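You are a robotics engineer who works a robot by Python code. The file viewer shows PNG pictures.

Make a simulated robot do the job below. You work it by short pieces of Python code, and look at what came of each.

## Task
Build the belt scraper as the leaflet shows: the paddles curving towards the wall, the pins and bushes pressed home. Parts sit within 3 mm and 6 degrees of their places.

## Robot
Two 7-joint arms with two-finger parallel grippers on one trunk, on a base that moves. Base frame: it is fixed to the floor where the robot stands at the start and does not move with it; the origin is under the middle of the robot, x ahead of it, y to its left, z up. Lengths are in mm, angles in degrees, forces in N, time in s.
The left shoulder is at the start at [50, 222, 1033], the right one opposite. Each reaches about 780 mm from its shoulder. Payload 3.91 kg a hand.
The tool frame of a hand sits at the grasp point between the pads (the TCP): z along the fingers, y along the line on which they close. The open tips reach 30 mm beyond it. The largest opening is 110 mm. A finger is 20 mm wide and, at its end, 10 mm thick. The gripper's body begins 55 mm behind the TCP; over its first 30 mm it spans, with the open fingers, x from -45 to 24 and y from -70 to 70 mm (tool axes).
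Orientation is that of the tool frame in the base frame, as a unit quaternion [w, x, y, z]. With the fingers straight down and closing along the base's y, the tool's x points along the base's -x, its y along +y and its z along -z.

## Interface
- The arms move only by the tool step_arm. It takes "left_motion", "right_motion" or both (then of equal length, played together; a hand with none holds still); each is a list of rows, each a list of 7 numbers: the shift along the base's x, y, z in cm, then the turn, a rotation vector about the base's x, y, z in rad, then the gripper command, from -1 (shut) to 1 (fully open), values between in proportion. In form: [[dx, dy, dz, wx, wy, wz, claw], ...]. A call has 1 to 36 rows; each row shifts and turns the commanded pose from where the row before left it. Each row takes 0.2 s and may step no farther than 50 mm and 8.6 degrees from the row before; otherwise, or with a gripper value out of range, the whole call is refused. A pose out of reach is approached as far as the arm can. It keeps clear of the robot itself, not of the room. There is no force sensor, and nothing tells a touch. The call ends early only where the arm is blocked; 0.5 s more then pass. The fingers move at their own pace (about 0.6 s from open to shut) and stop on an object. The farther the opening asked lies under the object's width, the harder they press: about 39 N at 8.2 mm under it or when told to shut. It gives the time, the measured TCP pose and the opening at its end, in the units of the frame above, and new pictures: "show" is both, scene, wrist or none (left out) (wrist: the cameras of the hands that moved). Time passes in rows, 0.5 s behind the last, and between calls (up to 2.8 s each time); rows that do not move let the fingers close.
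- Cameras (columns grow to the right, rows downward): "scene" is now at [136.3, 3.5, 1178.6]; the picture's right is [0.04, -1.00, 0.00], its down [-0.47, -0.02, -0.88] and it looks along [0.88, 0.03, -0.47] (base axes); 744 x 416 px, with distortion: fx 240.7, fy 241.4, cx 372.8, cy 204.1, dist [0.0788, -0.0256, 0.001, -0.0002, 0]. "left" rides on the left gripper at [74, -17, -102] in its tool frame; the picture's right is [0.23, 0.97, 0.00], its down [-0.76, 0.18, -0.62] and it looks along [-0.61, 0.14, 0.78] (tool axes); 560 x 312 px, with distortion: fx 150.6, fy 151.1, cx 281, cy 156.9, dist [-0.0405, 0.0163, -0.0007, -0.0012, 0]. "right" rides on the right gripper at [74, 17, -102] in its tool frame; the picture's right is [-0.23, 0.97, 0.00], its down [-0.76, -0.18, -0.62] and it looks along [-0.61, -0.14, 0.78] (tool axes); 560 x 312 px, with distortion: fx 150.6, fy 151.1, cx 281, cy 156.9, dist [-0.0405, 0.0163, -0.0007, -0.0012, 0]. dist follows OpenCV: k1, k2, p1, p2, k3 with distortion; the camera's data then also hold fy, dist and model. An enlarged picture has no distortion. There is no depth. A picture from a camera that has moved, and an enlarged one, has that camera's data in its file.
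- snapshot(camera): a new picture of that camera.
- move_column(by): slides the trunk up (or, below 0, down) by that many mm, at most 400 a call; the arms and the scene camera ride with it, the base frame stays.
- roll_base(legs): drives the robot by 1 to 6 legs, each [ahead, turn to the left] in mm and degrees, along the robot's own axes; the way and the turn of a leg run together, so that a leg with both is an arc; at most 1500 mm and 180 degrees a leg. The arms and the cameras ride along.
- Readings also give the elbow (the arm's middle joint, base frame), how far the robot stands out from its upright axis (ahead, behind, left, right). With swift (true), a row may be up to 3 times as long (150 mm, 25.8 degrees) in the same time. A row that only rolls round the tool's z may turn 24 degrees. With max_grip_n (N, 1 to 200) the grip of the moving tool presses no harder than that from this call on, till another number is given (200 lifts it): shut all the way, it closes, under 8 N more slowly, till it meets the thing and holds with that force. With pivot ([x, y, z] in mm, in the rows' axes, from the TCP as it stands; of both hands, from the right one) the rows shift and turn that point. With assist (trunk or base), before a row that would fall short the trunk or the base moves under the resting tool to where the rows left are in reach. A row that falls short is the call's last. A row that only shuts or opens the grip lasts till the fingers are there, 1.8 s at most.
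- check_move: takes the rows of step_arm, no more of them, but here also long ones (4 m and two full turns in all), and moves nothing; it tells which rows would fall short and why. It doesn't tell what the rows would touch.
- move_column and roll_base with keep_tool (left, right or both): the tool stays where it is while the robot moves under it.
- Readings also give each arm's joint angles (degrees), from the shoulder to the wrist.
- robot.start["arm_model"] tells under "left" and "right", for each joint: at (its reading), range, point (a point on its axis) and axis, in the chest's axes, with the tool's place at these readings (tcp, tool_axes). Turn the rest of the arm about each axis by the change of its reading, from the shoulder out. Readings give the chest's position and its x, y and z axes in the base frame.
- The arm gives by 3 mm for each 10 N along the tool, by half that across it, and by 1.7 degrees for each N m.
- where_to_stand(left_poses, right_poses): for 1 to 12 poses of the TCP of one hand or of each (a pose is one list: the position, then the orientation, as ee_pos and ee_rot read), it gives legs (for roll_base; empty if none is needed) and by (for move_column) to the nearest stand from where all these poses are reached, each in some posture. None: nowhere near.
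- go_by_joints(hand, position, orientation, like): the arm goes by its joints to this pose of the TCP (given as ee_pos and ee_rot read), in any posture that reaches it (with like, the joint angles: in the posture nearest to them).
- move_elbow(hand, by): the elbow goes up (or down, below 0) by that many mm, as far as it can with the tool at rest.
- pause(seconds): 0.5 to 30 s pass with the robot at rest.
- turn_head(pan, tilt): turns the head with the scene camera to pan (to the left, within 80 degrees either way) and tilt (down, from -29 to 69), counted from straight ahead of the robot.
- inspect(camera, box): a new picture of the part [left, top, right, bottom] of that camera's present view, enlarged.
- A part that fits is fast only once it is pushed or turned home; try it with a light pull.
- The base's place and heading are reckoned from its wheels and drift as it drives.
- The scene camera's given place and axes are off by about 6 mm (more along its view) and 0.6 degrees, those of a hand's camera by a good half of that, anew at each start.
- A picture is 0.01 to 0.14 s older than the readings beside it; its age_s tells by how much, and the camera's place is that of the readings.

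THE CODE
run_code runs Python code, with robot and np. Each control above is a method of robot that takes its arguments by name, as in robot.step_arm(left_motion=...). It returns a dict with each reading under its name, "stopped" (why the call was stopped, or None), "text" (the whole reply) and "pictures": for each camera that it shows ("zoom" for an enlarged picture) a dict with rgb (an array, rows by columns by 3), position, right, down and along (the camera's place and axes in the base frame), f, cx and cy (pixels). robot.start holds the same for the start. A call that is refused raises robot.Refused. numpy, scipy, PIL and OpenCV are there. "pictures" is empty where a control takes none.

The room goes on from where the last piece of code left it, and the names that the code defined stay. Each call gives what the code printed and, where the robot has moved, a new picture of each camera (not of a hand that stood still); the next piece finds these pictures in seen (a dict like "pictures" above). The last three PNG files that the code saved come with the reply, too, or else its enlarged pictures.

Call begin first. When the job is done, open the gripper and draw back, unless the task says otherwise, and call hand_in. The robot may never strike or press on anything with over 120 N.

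Request:
begin()

```text
The code runs in /workdir/runs/start0.
t: 0.0
left_ee_pos: [383.5, 124.0, 1094.4]
left_ee_rot: [0.0, 0.0, 1.0, -0.001]
left_grip_width: 110.0
left_joint angles: [116.4, 31.4, -75.4, 93.6, -63.3, 115.2, -108.8]
left_elbow: [285.8, 361.8, 1156.3]
right_ee_pos: [486.5, -203.1, 1093.5]
right_ee_rot: [-0.001, -0.001, 1.0, 0.0]
right_grip_width: 110.0
right_joint angles: [117.4, 31.8, -85.8, 69.4, -73.4, 115.2, -137.8]
right_elbow: [283.7, -361.1, 1157.1]
trunk travel left (down, up): [-275.0, 207.0]
robot x, y, heading: [-0.5, -0.7, -0.2]
stands out: [536.0, 293.0, 428.0, 426.0]
chest position: [0.6, -1.3, 1032.5]
chest axes: [[1.0, 0.0, 0.0], [0.0, 1.0, 0.0], [0.0, 0.0, 1.0]]
head pan, tilt: [2.1, 28.0]
at 0 s; pictures: scene, right, left
```

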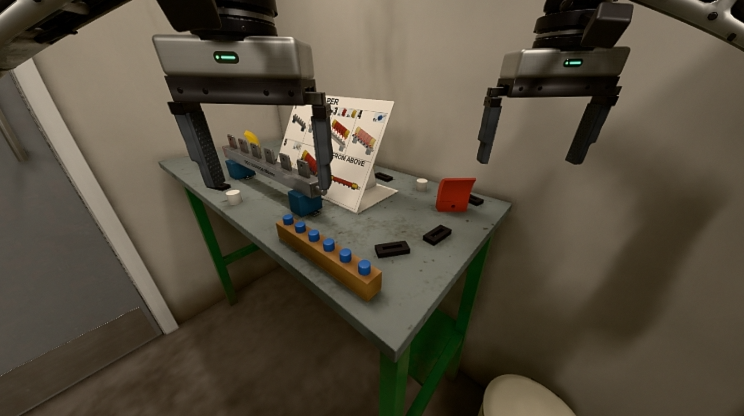

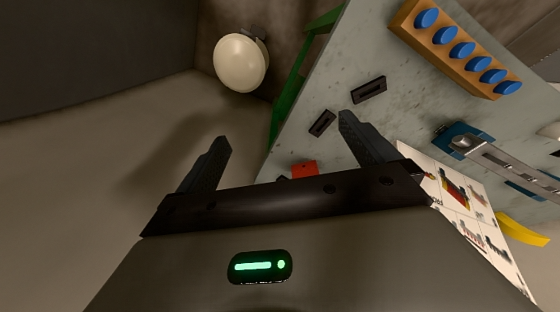

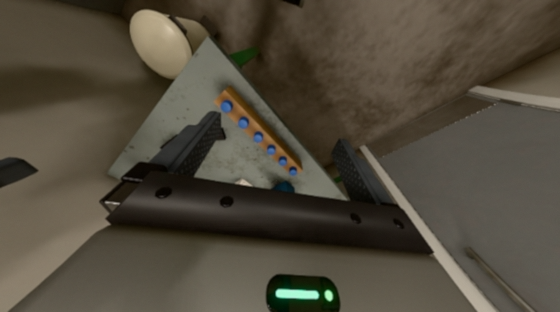

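```python
print(robot.start.keys())
for k,v in robot.start.items():
    if k not in('pictures',): print(k, v)
for c,p in robot.start['pictures'].items():
    print(c,{k:(v if k!='rgb' else v.shape) for k,v in p.items()})
r=robot.inspect(camera='scene',box=[270,85,410,220])
print(r['text'])
r=robot.inspect(camera='scene',box=[150,110,330,230])
r=robot.inspect(camera='scene',box=[350,150,520,280])
```

```text
dict_keys(['stopped', 'text', 't', 'left_ee_pos', 'left_ee_rot', 'left_grip_width', 'left_joint angles', 'left_elbow', 'right_ee_pos', 'right_ee_rot', 'right_grip_width', 'right_joint angles', 'right_elbow', 'trunk travel left (down, up)', 'robot x, y, heading', 'stands out', 'chest position', 'chest axes', 'head pan, tilt', 'pictures', 'arm_model'])
stopped None
text t: 0.0
left_ee_pos: [383.5, 124.0, 1094.4]
left_ee_rot: [0.0, 0.0, 1.0, -0.001]
left_grip_width: 110.0
left_joint angles: [116.4, 31.4, -75.4, 93.6, -63.3, 115.2, -108.8]
left_elbow: [285.8, 361.8, 1156.3]
right_ee_pos: [486.5, -203.1, 1093.5]
right_ee_rot: [-0.001, -0.001, 1.0, 0.0]
right_grip_width: 110.0
right_joint angles: [117.4, 31.8, -85.8, 69.4, -73.4, 115.2, -137.8]
right_elbow: [283.7, -361.1, 1157.1]
trunk travel left (down, up): [-275.0, 207.0]
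robot x, y, heading: [-0.5, -0.7, -0.2]
stands out: [536.0, 293.0, 428.0, 426.0]
chest position: [0.6, -1.3, 1032.5]
chest axes: [[1.0, 0.0, 0.0], [0.0, 1.0, 0.0], [0.0, 0.0, 1.0]]
head pan, tilt: [2.1, 28.0]
t 0.0
left_ee_pos [383.5, 124.0, 1094.4]
left_ee_rot [0.0, 0.0, 1.0, -0.001]
left_grip_width 110.0
left_joint angles [116.4, 31.4, -75.4, 93.6, -63.3, 115.2, -108.8]
left_elbow [285.8, 361.8, 1156.3]
right_ee_pos [486.5, -203.1, 1093.5]
right_ee_rot [-0.001, -0.001, 1.0, 0.0]
right_grip_width 110.0
right_joint angles [117.4, 31.8, -85.8, 69.4, -73.4, 115.2, -137.8]
right_elbow [283.7, -361.1, 1157.1]
trunk travel left (down, up) [-275.0, 207.0]
robot x, y, heading [-0.5, -0.7, -0.2]
stands out [536.0, 293.0, 428.0, 426.0]
chest position [0.6, -1.3, 1032.5]
chest axes [[1.0, 0.0, 0.0], [0.0, 1.0, 0.0], [0.0, 0.0, 1.0]]
head pan, tilt [2.1, 28.0]
arm_model {'left': {'at': [116.36, 31.44, -75.38, 93.6, -63.34, 115.16, -108.8], 'range': [[-66.0, 170.0], [-23.0, 147.0], [-147.0, 147.0], [2.0, 144.0], [-164.0, 164.0], [-115.0, 115.0], [-172.0, 172.0]], 'point': [[50.0, 157.8, 0.0], [50.0, 222.2, 0.0], [118.2, 268.8, 33.8], [284.3, 361.0, 121.7], [326.9, 291.4, 169.1], [384.0, 123.6, 252.4], [384.0, 123.6, 197.4]], 'axis': [[0.0, -1.0, 0.0], [-0.444, 0.0, 0.896], [-0.7644, -0.5217, -0.3788], [0.5476, -0.2153, -0.8086], [-0.2916, 0.8567, -0.4255], [0.9466, 0.3224, 0.0004], [-0.0005, 0.0003, 1.0]], 'slides': [False, False, False, False, False, False, False], 'tcp': [384.0, 123.6, 62.4], 'tool_axes': [[-1.0, -0.0001, -0.0005], [-0.0001, 1.0, -0.0003], [0.0005, -0.0003, -1.0]]}, 'right': {'at': [117.41, 31.78, -85.78, 69.38, -73.43, 115.16, -137.8], 'range': [[-66.0, 170.0], [-23.0, 147.0], [-147.0, 147.0], [2.0, 144.0], [-164.0, 164.0], [-115.0, 115.0], [-172.0, 172.0]], 'point':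 [[50.0, -157.8, 0.0], [50.0, -222.2, 0.0], [117.4, -269.3, 34.9], [283.2, -362.0, 122.6], [356.1, -321.8, 167.0], [487.4, -202.8, 250.2], [487.4, -202.8, 195.2]], 'axis': [[0.0, -1.0, 0.0], [0.4604, 0.0, -0.8877], [0.7546, -0.5267, 0.3913], [-0.4935, -0.0625, 0.8675], [0.6705, 0.608, 0.4252], [-0.6717, 0.7408, 0.0], [0.0, 0.0, -1.0]], 'slides': [False, False, False, False, False, False, False], 'tcp': [487.4, -202.8, 60.2], 'tool_axes': [[-1.0, -0.0001, 0.0], [-0.0001, 1.0, 0.0], [0.0, 0.0, -1.0]]}}
scene {'position': array([ 136.3,    3.5, 1178.6]), 'right': array([ 0.0366, -0.9993,  0.    ]), 'down': array([-0.4691, -0.0172, -0.883 ]), 'along': array([ 0.8824,  0.0323, -0.4695]), 'f': 240.7, 'cx': 372.8, 'cy': 204.1, 'fy': 241.4, 'dist': array([ 0.0788, -0.0256,  0.001 , -0.0002,  0.    ]), 'model': 'radial', 'age_s': 0.018, 'rgb': (416, 744, 3)}
right {'position': array([ 413.6, -185. , 1193.9]), 'right': array([ 0.2283,  0.9736, -0.0011]), 'down': array([ 0.7612, -0.1779,  0.6236]), 'along': array([ 0.6069, -0.1433, -0.7817]), 'f': 150.6, 'cx': 281.0, 'cy': 156.9, 'fy': 151.1, 'dist': array([-0.0405,  0.0163, -0.0007, -0.0012,  0.    ]), 'model': 'radial', 'age_s': 0.025, 'rgb': (312, 560, 3)}
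left {'position': array([ 310.4,  106.5, 1197.7]), 'right': array([-2.286e-01,  9.735e-01,  4.000e-04]), 'down': array([0.7608, 0.1783, 0.624 ]), 'along': array([ 0.6074,  0.1429, -0.7814]), 'f': 150.6, 'cx': 281.0, 'cy': 156.9, 'fy': 151.1, 'dist': array([-0.0405,  0.0163, -0.0007, -0.0012,  0.    ]), 'model': 'radial', 'age_s': 0.031, 'rgb': (312, 560, 3)}
3.14 times; it has an f, cx and cy of its own
at 0 s; pictures: 002_zoom.png, 003_zoom.png, 004_zoom.png
```

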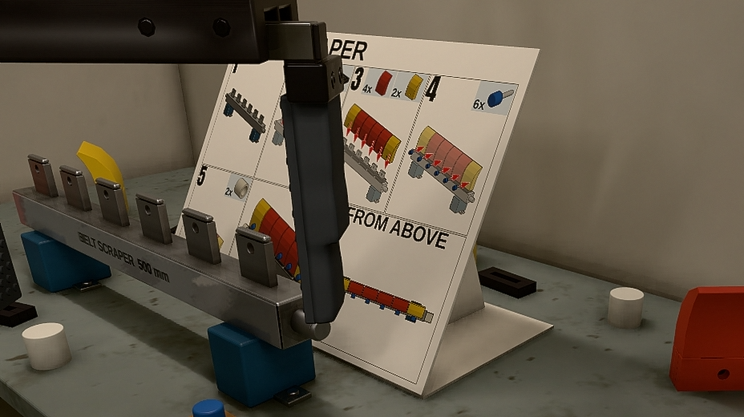

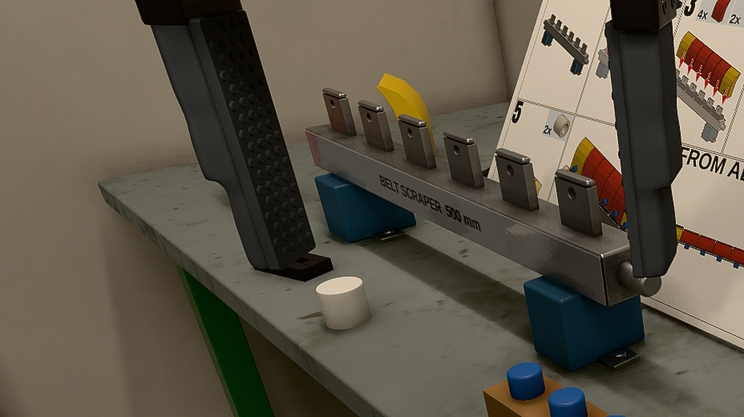

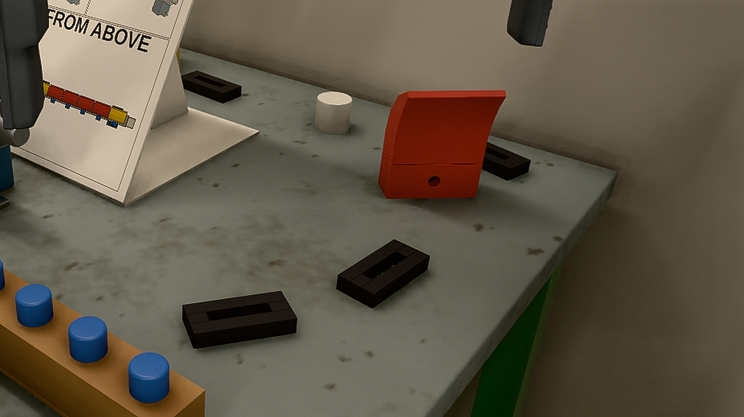

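```python
import cv2, json
from PIL import Image, ImageDraw
from scipy.spatial.transform import Rotation as Rot
np.set_printoptions(precision=2, suppress=True, linewidth=160)
def KD(p):
    K=np.array([[p['f'],0,p['cx']],[0,p.get('fy',p['f']),p['cy']],[0,0,1.]])
    D=np.array(p['dist'],float) if p.get('dist') is not None else np.zeros(5)
    return K,D
def RM(p):
    return np.array([p['right'],p['down'],p['along']],float).T
def ray(p,u,v):
    K,D=KD(p)
    xy=cv2.undistortPointsIter(np.array([[[u,v]]],float),K,D,None,None,(cv2.TERM_CRITERIA_COUNT|cv2.TERM_CRITERIA_EPS,100,1e-9))[0,0]
    d=RM(p)@np.array([xy[0],xy[1],1.]); return np.array(p['position'],float), d/np.linalg.norm(d)
def onz(p,u,v,z):
    o,d=ray(p,u,v); return o+d*(z-o[2])/d[2]
def proj(p,P):
    K,D=KD(p); P=np.atleast_2d(np.array(P,float))
    Q=(P-np.array(p['position']))@RM(p)
    uv,_=cv2.projectPoints(Q,np.zeros(3),np.zeros(3),K,D)
    return uv[:,0,:]
def tri(*obs):
    A=np.zeros((3,3));b=np.zeros(3);rs=[]
    for p,u,v in obs:
        o,d=ray(p,u,v);M=np.eye(3)-np.outer(d,d);A+=M;b+=M@o;rs.append((o,M))
    X=np.linalg.solve(A,b)
    return X,[round(float(np.linalg.norm(M@(X-o))),1) for o,M in rs]
def save(img,name,s=1):
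    im=Image.fromarray(np.asarray(img).astype(np.uint8))
    if s!=1: im=im.resize((int(im.width*s),int(im.height*s)),Image.LANCZOS)
    im.save(name)
S0=robot.start['pictures']
print(tri((S0['scene'],364,265),(S0['right'],427,18),(S0['left'],226,106)))
print(tri((S0['scene'],288,217),(S0['right'],510,87),(S0['left'],294,171)))
print(tri((S0['scene'],396,351),(S0['left'],209,38)))
print(tri((S0['scene'],392,247),(S0['right'],369,89)))
H={}
for pan,tilt in [(70,35),(-60,40),(35,55)]:
    r=robot.turn_head(pan=pan,tilt=tilt); H[pan]=r['pictures']['scene']; save(H[pan]['rgb'],f'h{pan}.png')
```

```text
(array([439.01,  26.47, 903.78]), [2.6, 1.3, 1.6])
(array([578.62, 203.62, 904.75]), [3.1, 2.7, 2.0])
(array([339.14, -21.43, 848.67]), [1.3, 1.3])
(array([536.72, -23.08, 864.46]), [2.0, 2.0])
at 6 s; pictures: scene, h70.png, h-60.png, h35.png
```

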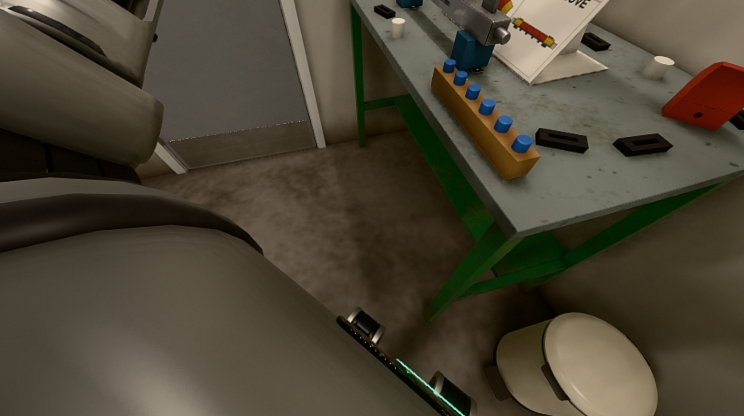

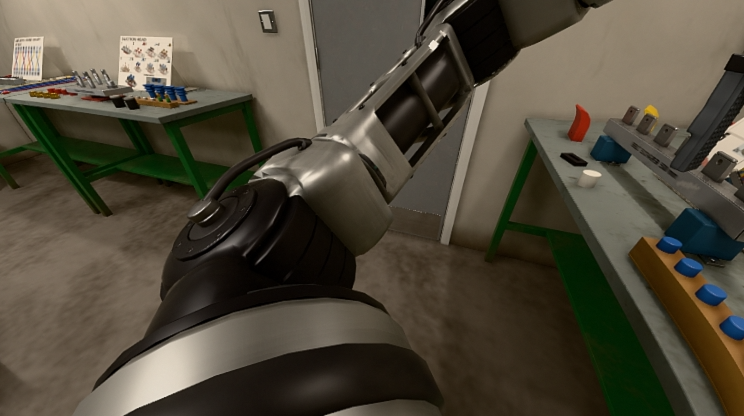

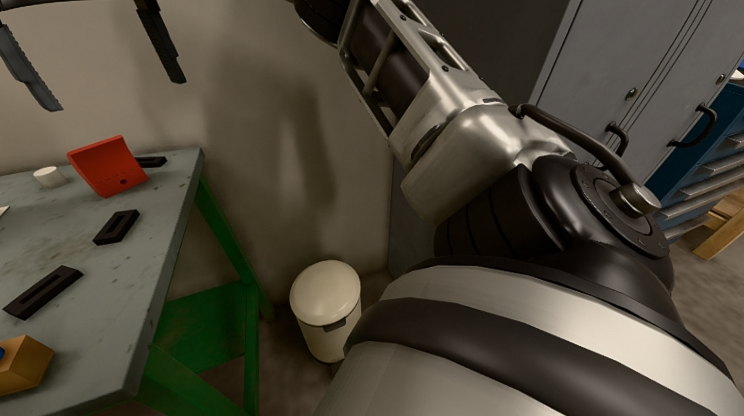

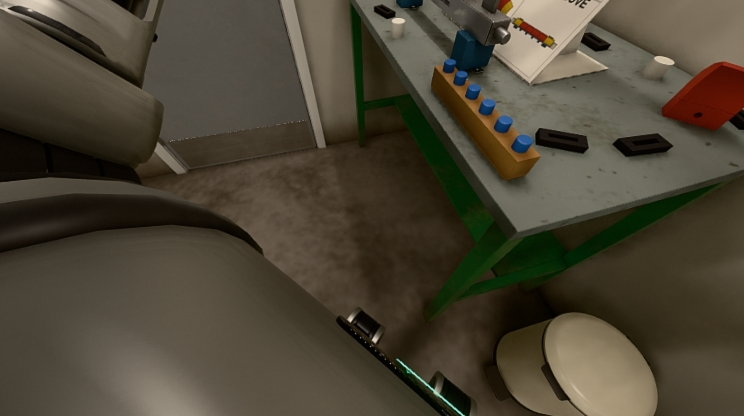

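```python
p=S0['scene']
for n,(u,v) in dict(fr=(396,351),br=(512,204),fl=(159,161)).items(): print(n,onz(p,u,v,850))
print('fl',onz(H[70],526,119,850))
print('fr',onz(H[35],519,233,850), onz(H[-60],122,393,850))
print('br',onz(H[-60],200,148,850))
print('door floor',onz(H[35],180,173,0),onz(H[35],324,149,0),onz(H[70],445,244,0),onz(H[70],490,262,0), onz(p,170,333,0))
print('other bench',onz(H[70],253,94,850),onz(H[70],160,117,850))
print('bin',onz(H[-60],335,360,0),'locker',onz(H[-60],392,280,0))
```

```text
fr [337.48 -20.27 850.  ]
br [ 769.47 -370.06  850.  ]
fl [1099.25  917.77  850.  ]
fl [1076.77  894.81  850.  ]
fr [338.46 -25.55 850.  ] [339.75 -17.4  850.  ]
br [ 777.32 -368.53  850.  ]
door floor [ 270.4  1590.99    0.  ] [ 936.15 1031.78    0.  ] [ 942.12 1046.58    0.  ] [1112.58  821.61    0.  ] [ 926.94 1062.57    0.  ]
other bench [ -62.46 1870.66  850.  ] [-416.58 1449.44  850.  ]
bin [ 407.51 -323.46    0.  ] locker [ 364.89 -773.37    0.  ]
at 6 s; pictures: none, as the robot has not moved
```

```python
r=robot.move_column(by=200); print(r['text'])
r=robot.turn_head(pan=0,tilt=40)
r=robot.roll_base(legs=[[0,64],[800,0],[0,-102.5]]); print(r['text'])
```

```text
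t: 9.5
left_ee_pos: [383.3, 124.0, 1295.2]
left_ee_rot: [0.0, 0.0, 1.0, -0.001]
left_grip_width: 110.0
left_joint angles: [116.3, 31.5, -75.4, 93.7, -63.3, 115.2, -108.8]
left_elbow: [282.3, 362.6, 1353.5]
right_ee_pos: [487.0, -203.4, 1291.0]
right_ee_rot: [-0.001, -0.001, 1.0, 0.0]
right_grip_width: 110.0
right_joint angles: [117.5, 31.8, -86.1, 69.5, -73.3, 115.0, -137.8]
right_elbow: [283.3, -364.0, 1356.0]
trunk travel left (down, up): [-475.0, 7.0]
robot x, y, heading: [-0.5, -0.7, -0.2]
stands out: [536.0, 293.0, 429.0, 426.0]
chest position: [0.2, -0.1, 1232.8]
chest axes: [[1.0, 0.0, -0.0001], [0.0, 1.0, 0.0], [0.0001, 0.0, 1.0]]
head pan, tilt: [35.0, 55.1]
t: 22.2
left_ee_pos: [707.2, 567.4, 1294.8]
left_ee_rot: [-0.001, 0.328, 0.945, 0.001]
left_grip_width: 110.0
left_joint angles: [116.3, 31.3, -75.3, 93.6, -63.4, 115.3, -108.7]
left_elbow: [777.8, 814.6, 1352.6]
right_ee_pos: [586.5, 247.3, 1292.7]
right_ee_rot: [0.0, 0.327, 0.945, 0.0]
right_grip_width: 110.0
right_joint angles: [117.5, 31.8, -85.9, 69.4, -73.3, 115.1, -137.8]
right_elbow: [325.9, 246.7, 1354.4]
trunk travel left (down, up): [-474.0, 8.0]
robot x, y, heading: [332.6, 706.6, -38.4]
stands out: [535.0, 293.0, 428.0, 427.0]
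chest position: [330.6, 708.8, 1232.0]
chest axes: [[0.7853, -0.6191, 0.0], [0.6191, 0.7853, 0.0003], [-0.0002, -0.0002, 1.0]]
head pan, tilt: [0.1, 39.9]
at 22 s; pictures: scene, right, left
```

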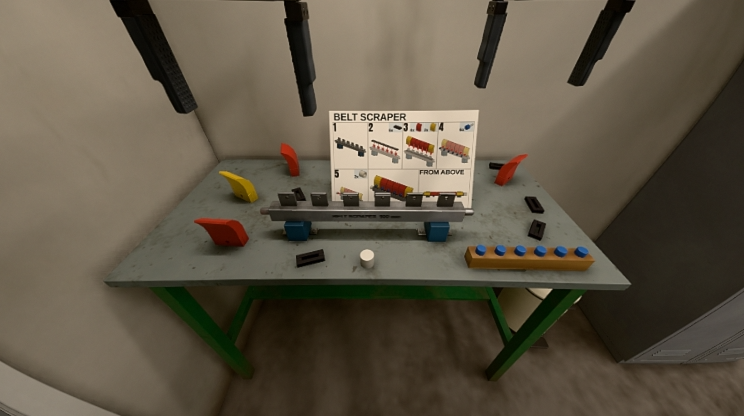

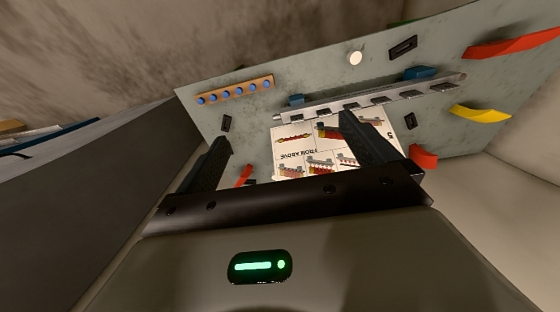

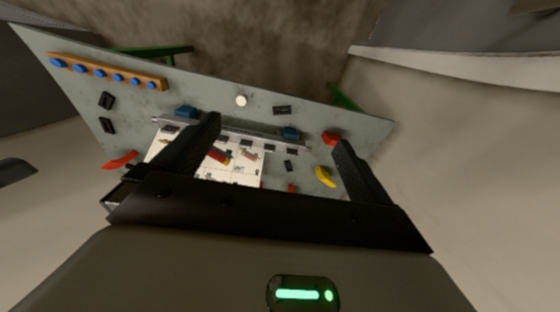

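```python
S1=dict(seen)
Z={}
Z[0]=robot.inspect(camera='scene',box=[320,105,490,205])['pictures']['zoom']
Z[1]=robot.inspect(camera='scene',box=[180,135,400,280])['pictures']['zoom']
Z[2]=robot.inspect(camera='scene',box=[400,140,620,285])['pictures']['zoom']
```

```text
at 22 s; pictures: 013_zoom.png, 014_zoom.png, 015_zoom.png
```

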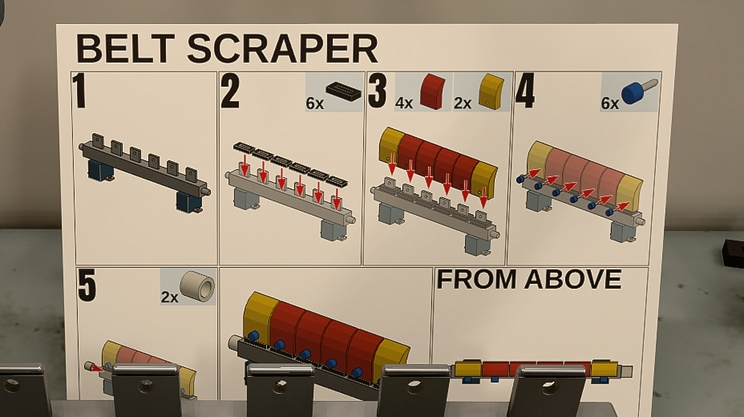

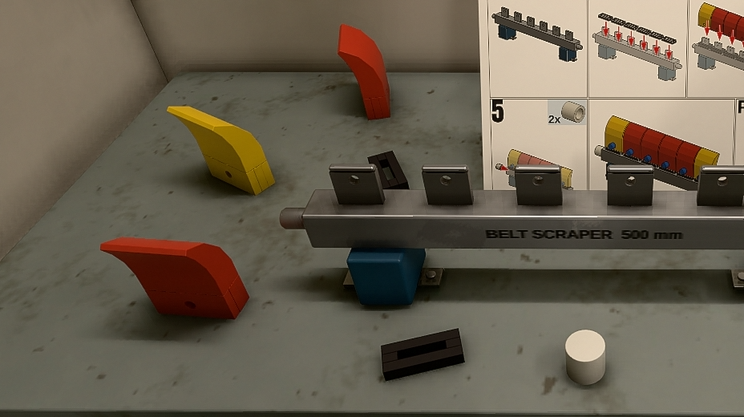

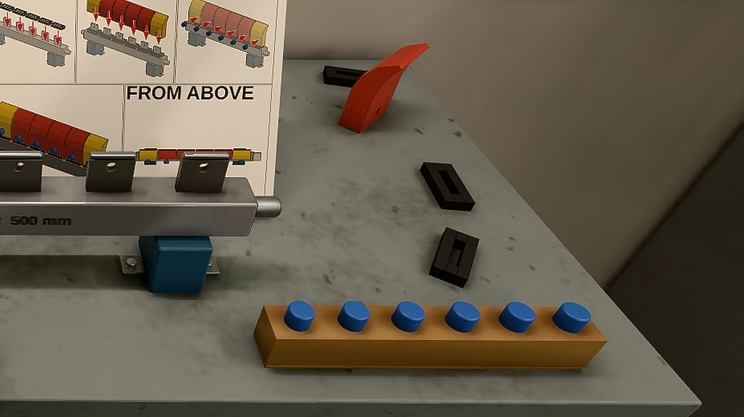

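```python
robot.inspect(camera='scene',box=[365,118,440,168])
robot.inspect(camera='scene',box=[405,118,480,168])
robot.inspect(camera='scene',box=[330,162,425,210])
```

```text
at 22 s; pictures: 016_zoom.png, 017_zoom.png, 018_zoom.png
```

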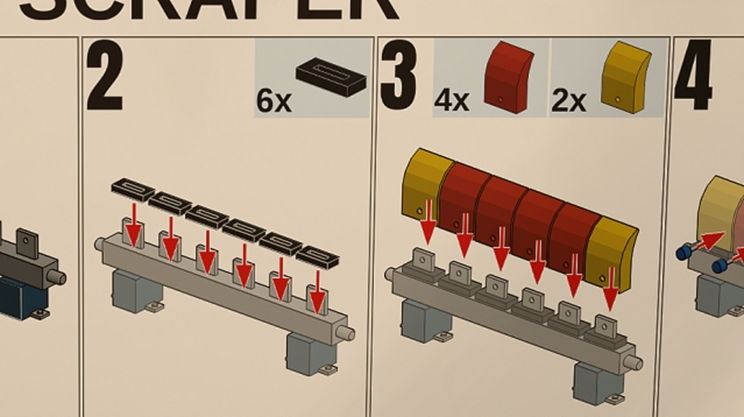

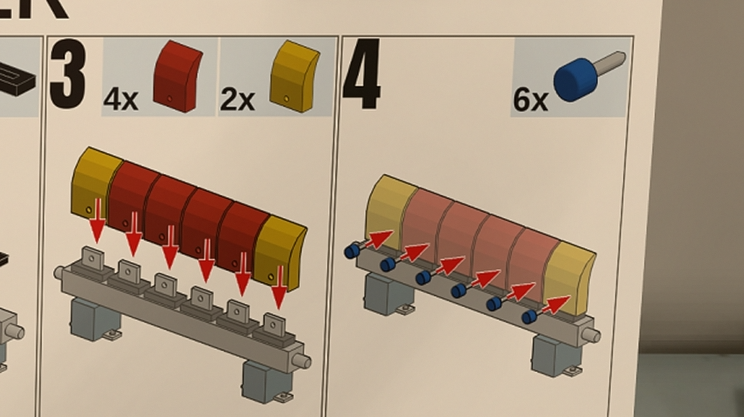

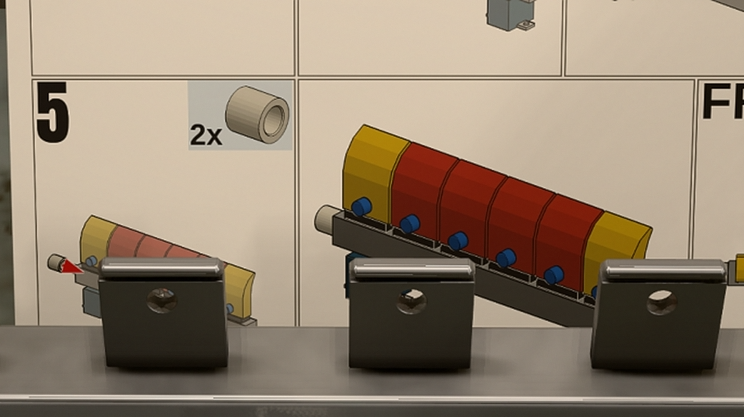

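```python
class Fr: th=-38.6; off=np.zeros(3)
def Rz(d): return Rot.from_euler('z',d,degrees=True).as_matrix()
def Ry(d): return Rot.from_euler('y',d,degrees=True).as_matrix()
def Rx(d): return Rot.from_euler('x',d,degrees=True).as_matrix()
def b2w(p): return Rz(-Fr.th)@np.array(p,float)+Fr.off
def w2b(p): return Rz(Fr.th)@(np.array(p,float)-Fr.off)
def q2R(q): return Rot.from_quat([q[1],q[2],q[3],q[0]]).as_matrix()
def R2q(R):
    x,y,z,w=Rot.from_matrix(R).as_quat(); return [float(w),float(x),float(y),float(z)]
def W(p):
    p=dict(p); p['position']=b2w(p['position'])
    for k in('right','down','along'): p[k]=Rz(-Fr.th)@np.array(p[k],float)
    return p
s=W(S1['scene']); print(s['position'],s['along'])
for n,(u,v) in dict(fl=(106,282),fr=(630,284),bl=(221,160),pad1=(311,257),pad2=(298,193),pad3=(537,228),pad4=(535,203),pad5=(497,165),bush=(367,265),red1=(235,244),yel1=(250,199),red2=(293,175),red3=(503,184),leafR=(471,207)).items(): print(n,onz(s,u,v,850))
R_=W(S1['right']);L_=W(S1['left'])
print('bush top',tri((s,367,255),(R_,356,58),(L_,241,101)))
print('pin r',tri((s,582,249),(R_,201,101),(L_,57,62)))
print('pin l',tri((s,481,249),(R_,266,84),(L_,152,84)))
print('stub r',tri((s,473,212),(R_,246,117),(L_,152,119)))
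print('stub l',tri((s,262,211),(R_,466,75)))
r=robot.turn_head(pan=0,tilt=69); D0=W(r['pictures']['scene'])
```

```text
[ -54.79  760.59 1358.6 ] [ 0.77  0.01 -0.64]
fl [ 273.79 1372.11  850.  ]
fr [276.3  179.21 850.  ]
bl [ 828.86 1385.12  850.  ]
pad1 [339.23 923.64 850.  ]
pad2 [ 611.3  1024.09  850.  ]
pad3 [450.33 293.22 850.  ]
pad4 [562.73 242.88 850.  ]
pad5 [799.24 271.38 850.  ]
bush [314.71 777.92 850.  ]
red1 [ 383.89 1135.39  850.  ]
yel1 [ 577.13 1172.59  850.  ]
red2 [ 723.61 1070.09  850.  ]
red3 [668.47 299.92 850.  ]
leafR [541.07 449.76 850.  ]
bush top (array([318.04, 777.66, 887.07]), [1.2, 1.9, 1.0])
pin r (array([322.26, 293.01, 915.02]), [4.2, 6.3, 2.4])
pin l (array([324.05, 508.81, 904.56]), [2.0, 3.7, 3.1])
stub r (array([436.55, 459.06, 907.21]), [31.2, 49.9, 19.3])
stub l (array([ 414.98, 1050.16,  942.77]), [1.6, 1.6])
at 24 s; pictures: scene
```

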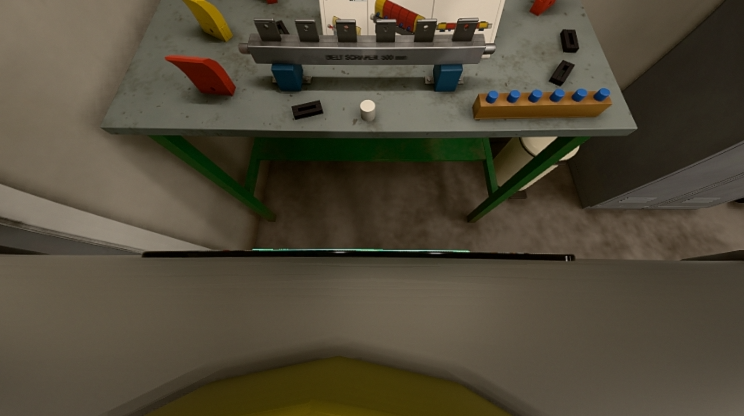

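```python
class St: r=None; grip={'left':1.0,'right':1.0}
def upd(r):
    if 'left_ee_pos' in r: St.r=r
    if r.get('stopped'): print('STOPPED:',r['stopped'])
    return r
upd(r)
def pose(h):
    return b2w(St.r[h+'_ee_pos']), Rz(-Fr.th)@q2R(St.r[h+'_ee_rot'])
def chest():
    return b2w(St.r['chest position']), Rz(-Fr.th)@np.array(St.r['chest axes']).T
RD=np.array([[-1,0,0],[0,1,0],[0,0,-1.]])
def show(h):
    p,R=pose(h); print(h,'pos',p,'z',R[:,2].round(3),'y',R[:,1].round(3),'w',St.r[h+'_grip_width'],'q',St.r[h+'_joint angles'],'elb',b2w(St.r[h+'_elbow']))
def mkrows(p0,R0,p1,R1,g,step=30,astep=7,n=None):
    d=Rz(Fr.th)@(np.array(p1,float)-p0); w=Rz(Fr.th)@Rot.from_matrix(R1@R0.T).as_rotvec()
    if n is None: n=max(1,int(np.ceil(max(np.linalg.norm(d)/step,np.degrees(np.linalg.norm(w))/astep))))
    return [[*map(float,d/n/10),*map(float,w/n),float(g)] for _ in range(n)]
def runrows(h,rows,**kw):
    for i in range(0,len(rows),36):
        r=upd(robot.step_arm(**{h+'_motion':rows[i:i+36]},**kw))
        if r.get('stopped'): break
    return r
AM=robot.start['arm_model']
def fk(h,q):
    m=AM[h]; R=np.eye(3); t=np.zeros(3); pts=[]; axs=[]
    for i in range(7):
        P=R@np.array(m['point'][i])+t; a=R@np.array(m['axis'][i]); a/=np.linalg.norm(a); pts.append(P); axs.append(a)
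        Q=Rot.from_rotvec(a*np.radians(q[i]-m['at'][i])).as_matrix()
        R=Q@R; t=Q@(t-P)+P
    return R@np.array(m['tcp'])+t, R@np.array(m['tool_axes']).T, np.array(pts), np.array(axs)
for h in('left','right'):
    show(h); c,C=chest(); p,R,pts,axs=fk(h,St.r[h+'_joint angles']); print(c+C@p, np.linalg.norm(np.diff(pts,axis=0),axis=1))
print(chest())
p,R=pose('right')
r=runrows('right',mkrows(p,R,p+[-60,0,0],R,1)); show('right'); print(r['text'])
for i in range(3):
    r=runrows('right',[[0,0,0,0,0,0,1]]); show('right')
```

```text
left pos [ 198.72  885.42 1295.1 ] z [-0.  0. -1.] y [-0.01  1.    0.  ] w 110.0 q [116.3, 31.4, -75.2, 93.6, -63.4, 115.2, -108.7] elb [  99.65 1121.88 1352.6 ]
[ 199.24  886.48 1294.8 ] [ 64.4   89.25 209.32  94.37 195.85  55.  ]
right pos [ 305.23  559.97 1293.2 ] z [ 0.  0. -1.] y [-0.01  1.    0.  ] w 110.0 q [117.5, 31.8, -85.9, 69.4, -73.3, 115.1, -137.8] elb [ 102.77  399.89 1354.3 ]
[ 304.85  561.16 1292.35] [ 64.4   89.33 209.22  94.35 195.76  55.  ]
(array([-183.8 ,  760.48, 1232.  ]), array([[ 1.  , -0.01,  0.  ],
       [ 0.01,  1.  ,  0.  ],
       [ 0.  ,  0.  ,  1.  ]]))
right pos [ 244.76  560.71 1291.3 ] z [ 0. -0. -1.] y [-0.01  1.   -0.  ] w 110.0 q [127.2, 40.0, -95.4, 87.0, -61.9, 109.6, -129.5] elb [  62.9   364.08 1377.3 ]
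t: 24.4
left_ee_pos: [707.6, 568.0, 1295.2]
left_ee_rot: [-0.001, 0.328, 0.945, 0.001]
left_grip_width: 110.0
left_joint angles: [116.4, 31.3, -75.2, 93.5, -63.3, 115.3, -108.7]
left_elbow: [777.8, 814.6, 1352.6]
right_ee_pos: [541.1, 285.5, 1291.3]
right_ee_rot: [0.002, 0.327, 0.945, -0.001]
right_grip_width: 110.0
right_joint angles: [127.2, 40.0, -95.4, 87.0, -61.9, 109.6, -129.5]
right_elbow: [276.3, 245.3, 1377.3]
right joints allow a turn about the tool's z of: [320.0, -40.0]
trunk travel left (down, up): [-474.0, 8.0]
robot x, y, heading: [332.6, 706.6, -38.3]
stands out: [475.0, 293.0, 428.0, 464.0]
chest position: [330.1, 708.6, 1232.8]
chest axes: [[0.7859, -0.6184, -0.0001], [0.6184, 0.7859, 0.0], [0.0, 0.0, 1.0]]
head pan, tilt: [0.1, 68.8]
right pos [ 245.03  560.53 1291.4 ] z [ 0.  0. -1.] y [-0.01  1.    0.  ] w 110.0 q [127.2, 40.0, -95.4, 86.8, -61.8, 109.7, -129.6] elb [  58.98  365.95 1376.7 ]
right pos [ 245.25  560.58 1291.4 ] z [ 0.  0. -1.] y [-0.01  1.    0.  ] w 110.0 q [127.1, 39.9, -95.4, 86.7, -61.8, 109.7, -129.6] elb [  58.98  365.95 1376.7 ]
right pos [ 245.25  560.58 1291.4 ] z [ 0.  0. -1.] y [-0.01  1.    0.  ] w 110.0 q [127.1, 39.9, -95.4, 86.7, -61.8, 109.7, -129.6] elb [  58.98  365.95 1376.7 ]
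at 25 s; pictures: scene, right
```

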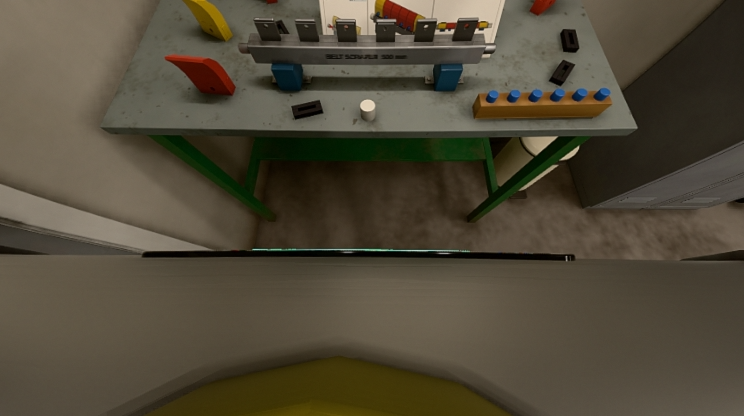

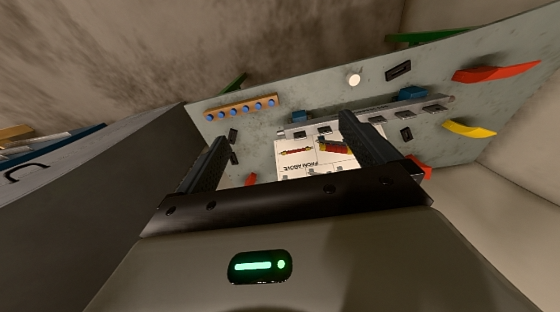

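```python
import time
for i in range(3): print({k:(v if k!='rgb' else v.shape) for k,v in Z[i].items()})
print(S1['scene']['along'])
def go(h,p1=None,R1=None,g=None,step=30,astep=7,n=None,**kw):
    p0,R0=pose(h)
    if p1 is None:p1=p0
    if R1 is None:R1=R0
    if g is None:g=St.grip[h]
    St.grip[h]=g
    return runrows(h,mkrows(p0,R0,p1,R1,g,step,astep,n),**kw)
t0=time.time()
go('right',[170,560,1080],RD); show('right')
go('right',[150,560,1050],Ry(35)@RD); show('right'); print(time.time()-t0)
t0=time.time(); r=robot.inspect(camera='right',box=[140,0,420,156]); print(time.time()-t0)
print({k:(v if k!='rgb' else v.shape) for k,v in r['pictures']['zoom'].items()})
```

```text
{'position': array([ 431.7,  628.6, 1358.6]), 'right': array([-0.62, -0.79, -0.  ]), 'down': array([-0.5 ,  0.4 , -0.77]), 'along': array([ 0.6 , -0.47, -0.64]), 'f': 1018.4, 'cx': 239.2, 'cy': 412.9, 'age_s': 0.021, 'rgb': (417, 744, 3)}
{'position': array([ 431.7,  628.6, 1358.6]), 'right': array([-0.62, -0.79, -0.  ]), 'down': array([-0.5 ,  0.4 , -0.77]), 'along': array([ 0.6 , -0.47, -0.64]), 'f': 699.1, 'cx': 602.1, 'cy': 198.9, 'age_s': 0.021, 'rgb': (417, 744, 3)}
{'position': array([ 431.7,  628.6, 1358.6]), 'right': array([-0.62, -0.79, -0.  ]), 'down': array([-0.5 ,  0.4 , -0.77]), 'along': array([ 0.6 , -0.47, -0.64]), 'f': 699.5, 'cx': -9.1, 'cy': 184.8, 'age_s': 0.021, 'rgb': (417, 744, 3)}
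[ 0.6  -0.47 -0.64]
right pos [ 167.6  560.4 1081.1] z [ 0. -0. -1.] y [ 0.  1. -0.] w 110.0 q [113.2, 56.0, -108.0, 125.6, -78.9, 83.9, -112.5] elb [  40.67  302.33 1298.5 ]
right pos [ 151.73  560.4  1050.3 ] z [-0.58  0.01 -0.82] y [0.01 1.   0.  ] w 110.0 q [102.7, 45.6, -111.9, 103.0, -55.4, 96.4, -126.6] elb [  88.2   337.84 1274.1 ]
1.3773994445800781
0.8366556167602539
{'position': array([ 478.1,  357.6, 1176.8]), 'right': array([ 0.75,  0.64, -0.13]), 'down': array([ 0.65, -0.75,  0.07]), 'along': array([-0.05, -0.14, -0.99]), 'f': 293.8, 'cx': 280.8, 'cy': 312.8, 'age_s': 0.047, 'rgb': (312, 560, 3)}
at 29 s; pictures: scene, right, 028_zoom.png
```

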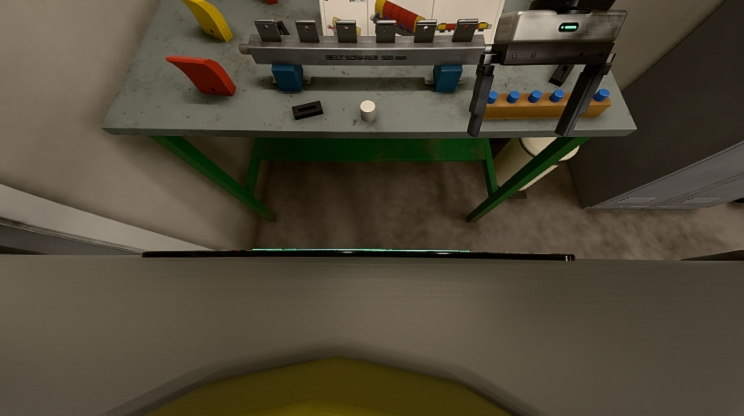

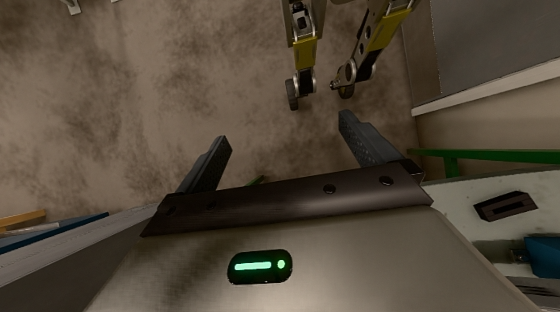

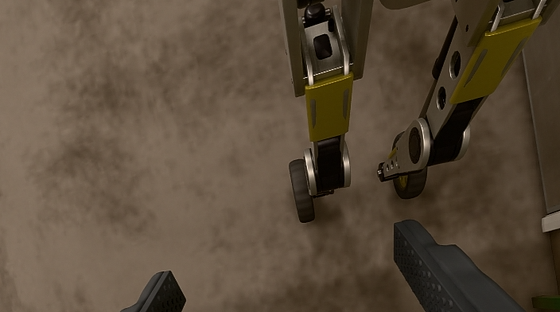

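```python
def err(h,p1,R1):
    p,R=pose(h); return np.array(p1)-p, np.degrees(Rot.from_matrix(R1@R.T).as_rotvec())
T=np.array([170,520,1000.]);RT=Rz(-20)@Ry(65)@RD
go('right',T,RT); print(err('right',T,RT),chest()[0]); 
for i in range(2):
    upd(robot.pause(seconds=1)); print('pause',err('right',T,RT),chest()[0])
for i in range(2):
    go('right',T,RT); print(err('right',T,RT),chest()[0])
show('right'); print(St.r['stands out'])
```

```text
(array([-1.74,  1.98,  0.6 ]), array([-0.24, -0.02,  0.09])) [-183.84  760.2  1233.9 ]
pause (array([-1.5 ,  1.53,  0.2 ]), array([-0.12,  0.07, -0.15])) [-183.96  760.35 1233.9 ]
pause (array([-1.43,  1.59,  0.2 ]), array([-0.12,  0.07, -0.15])) [-183.96  760.35 1233.9 ]
(array([ 0.49, -0.33, -0.4 ]), array([-0.12,  0.07, -0.15])) [-183.96  760.35 1233.9 ]
(array([ 0.43, -0.26, -0.8 ]), array([ 0.43,  0.22, -0.16])) [-183.96  760.35 1233.5 ]
right pos [ 169.57  520.26 1000.8 ] z [-0.85  0.3  -0.43] y [ 0.34  0.94 -0.01] w 110.0 q [86.8, 42.6, -115.7, 73.1, -37.1, 109.0, -133.9] elb [  97.91  350.84 1212.  ]
[562.0, 293.0, 428.0, 480.0]
at 33 s; pictures: scene, right
```

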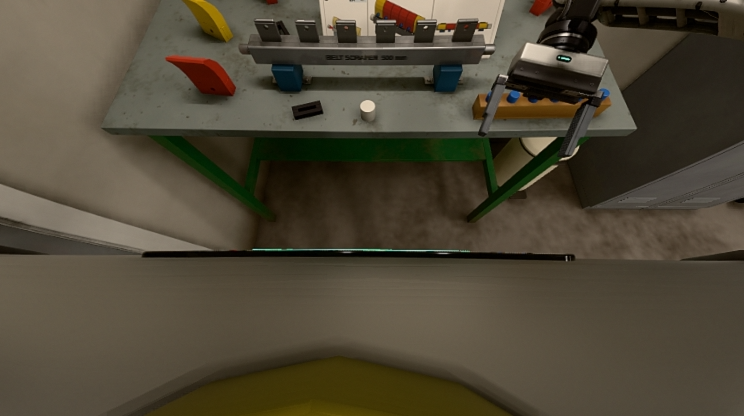

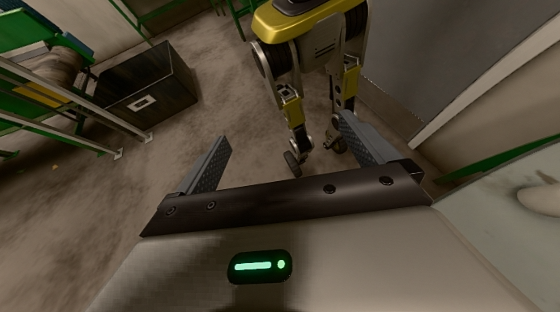

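```python
def snap(c):
    r=robot.snapshot(camera=c); p=W(r['pictures'][c]); p['cam']=c
    if c!='scene': p['tcp']=pose(c)
    return p
go('right',[130,480,1020],Rz(-35)@Ry(80)@RD); show('right'); A=snap('right')
go('right',[130,640,1020],Rz(-10)@Ry(75)@RD); show('right'); B=snap('right')
save(A['rgb'],'a.png',2); save(B['rgb'],'b.png',2)
```

```text
right pos [ 129.63  480.05 1019.4 ] z [-0.8   0.57 -0.17] y [ 0.58  0.82 -0.  ] w 110.0 q [82.8, 56.4, -115.5, 77.3, -24.6, 111.8, -130.0] elb [  44.87  299.15 1202.3 ]
right pos [ 129.23  640.19 1019.3 ] z [-0.95  0.17 -0.26] y [0.17 0.98 0.  ] w 110.0 q [84.6, 28.2, -113.4, 79.1, -26.4, 106.8, -124.0] elb [ 137.3   415.94 1195.6 ]
at 36 s; pictures: scene, right, a.png, b.png
```

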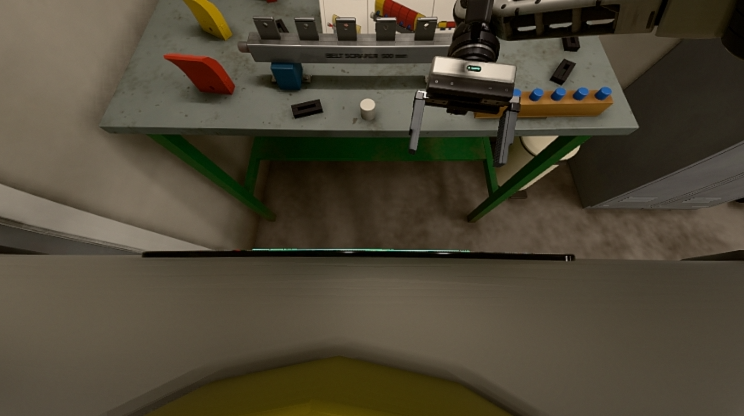

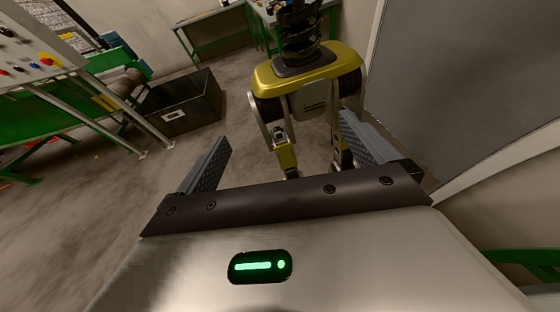

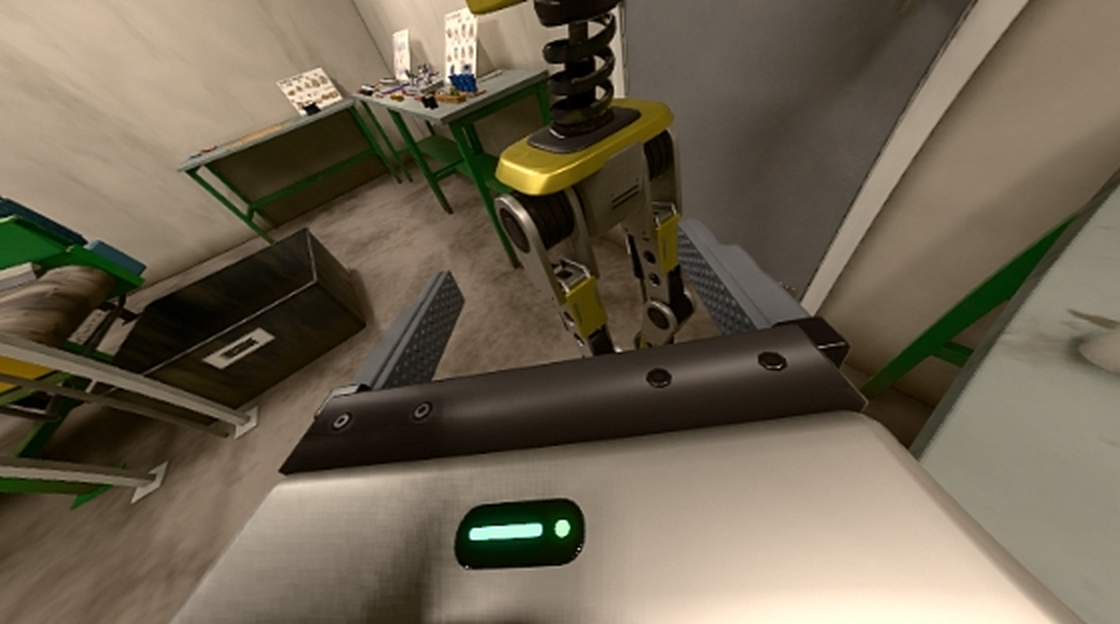

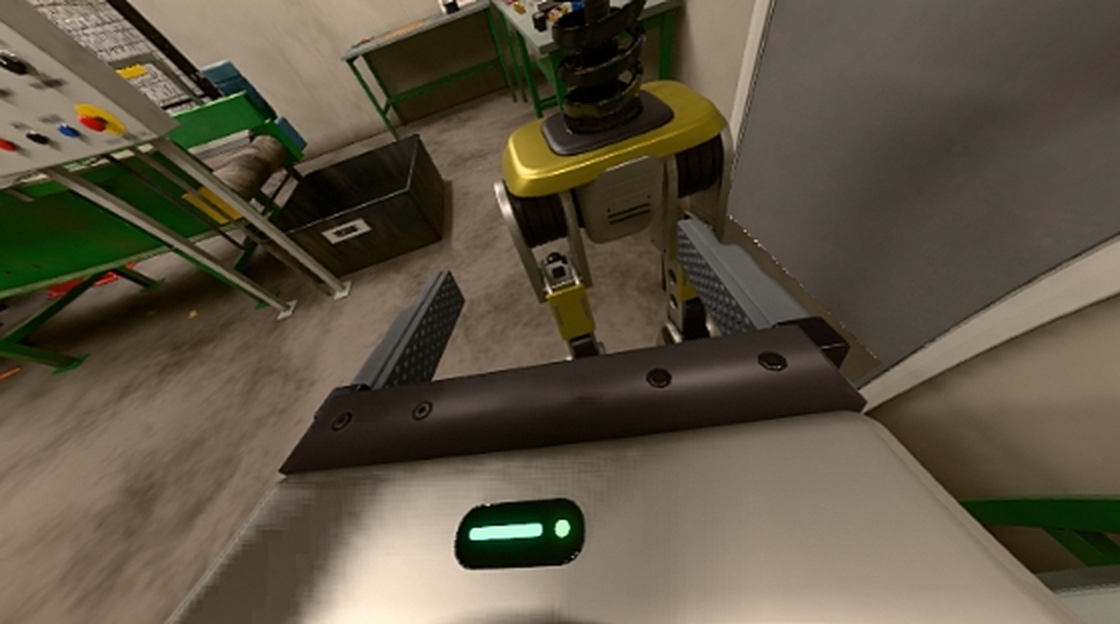

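```python
print('vent',tri((A,625/2,192/2),(B,628/2,205/2)))
print('hip corner',tri((A,538/2,193/2),(B,538/2,196/2)))
print('knee',tri((A,582/2,292/2),(B,566/2,296/2)))
print('shelf',onz(D0,250,160,250),onz(D0,490,160,250),onz(D0,275,220,0),onz(D0,470,220,0))
go('right',[150,560,1120],Ry(20)@RD)
go('right',[200,560,1280],RD); show('right')
upd(robot.turn_head(pan=0,tilt=50))
r=upd(robot.roll_base(legs=[[200,0]])); print(r['text']); print(chest())
```

```text
vent (array([-128.59,  762.17,  862.12]), [2.4, 2.4])
hip corner (array([-195.65,  649.83,  888.99]), [7.1, 7.1])
knee (array([-133.52,  643.49,  722.36]), [0.5, 0.5])
shelf [ 561.35 1383.19  250.  ] [571.44 175.69 250.  ] [ 325.21 1318.44   -0.  ] [334.03 212.79   0.  ]
right pos [ 199.97  561.67 1279.9 ] z [-0. -0. -1.] y [ 0.  1. -0.] w 110.0 q [131.6, 45.3, -98.3, 99.3, -57.2, 106.1, -122.8] elb [  36.73  343.33 1381.2 ]
t: 43.1
left_ee_pos: [866.8, 445.4, 1294.1]
left_ee_rot: [-0.002, 0.327, 0.945, 0.0]
left_grip_width: 110.0
left_joint angles: [116.3, 31.4, -75.3, 93.6, -63.3, 115.2, -108.7]
left_elbow: [932.5, 694.7, 1352.4]
right_ee_pos: [665.7, 192.1, 1277.7]
right_ee_rot: [-0.003, 0.331, 0.943, 0.001]
right_grip_width: 110.0
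right_joint angles: [131.5, 45.2, -98.3, 99.2, -57.2, 106.2, -122.9]
right_elbow: [397.5, 122.1, 1378.7]
trunk travel left (down, up): [-475.0, 8.0]
robot x, y, heading: [485.9, 587.9, -38.4]
stands out: [435.0, 293.0, 428.0, 485.0]
chest position: [487.9, 585.1, 1233.0]
chest axes: [[0.7863, -0.6178, -0.0028], [0.6178, 0.7863, 0.0], [0.0022, -0.0017, 1.0]]
head pan, tilt: [0.1, 49.9]
(array([  16.27,  761.66, 1233.  ]), array([[ 1.  , -0.01,  0.  ],
       [ 0.01,  1.  ,  0.  ],
       [-0.  ,  0.  ,  1.  ]]))
at 43 s; pictures: scene, right, left
```

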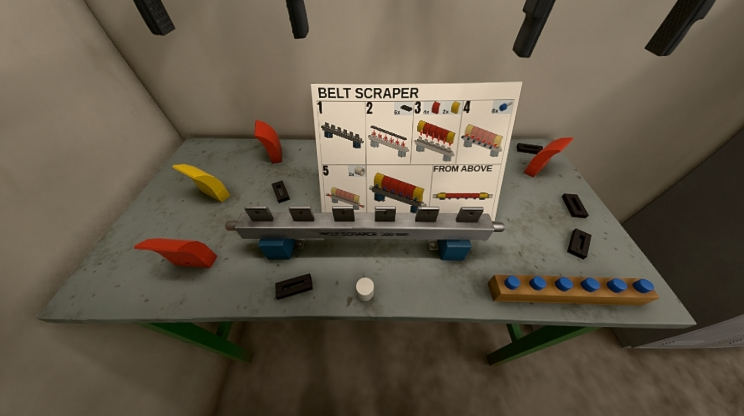

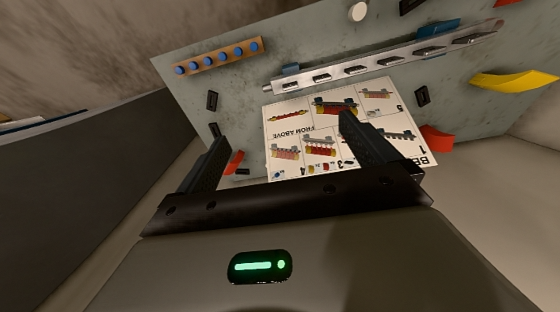

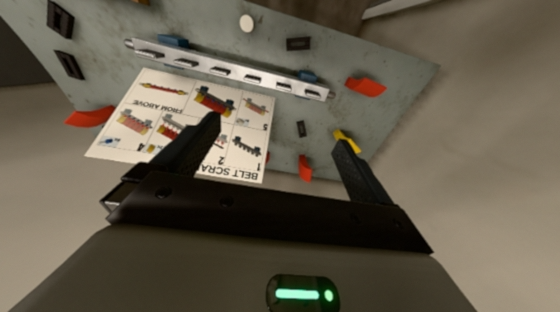

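```python
def zoom(c,box):
    r=robot.inspect(camera=c,box=[int(round(b)) for b in box]); p=W(r['pictures']['zoom']); p['cam']=c; p['dist']=None; p['fy']=p['f']
    if c!='scene': p['tcp']=pose(c)
    return p
S2=snap('scene'); R2=snap('right'); L2=snap('left')
print('top right',tri((S2,522,82),(L2,84,156)))
print('top left',tri((S2,311,84),(L2,263,183)))
print('bot right',tri((R2,263,106),(L2,141,67)), onz(R2,263,106,850))
print('bot left',tri((R2,399,75),(L2,274,95)),onz(R2,399,75,850))
z=zoom('right',[255,65,425,165]); save(z['rgb'][::-1,::-1],'a.png',1.6)
z=zoom('scene',[320,160,420,216]); save(z['rgb'],'b.png')
z=zoom('scene',[415,160,515,216]); save(z['rgb'],'c.png')
```

```text
top right (array([ 646.37,  468.92, 1118.56]), [1.4, 1.4])
top left (array([ 643.72,  895.  , 1115.67]), [1.7, 1.7])
bot right (array([483.66, 484.59, 891.31]), [0.3, 0.3]) [496.49 476.3  850.  ]
bot left (array([468.21, 881.91, 923.35]), [5.5, 5.5]) [497.45 930.53 850.  ]
at 43 s; pictures: a.png, b.png, c.png
```

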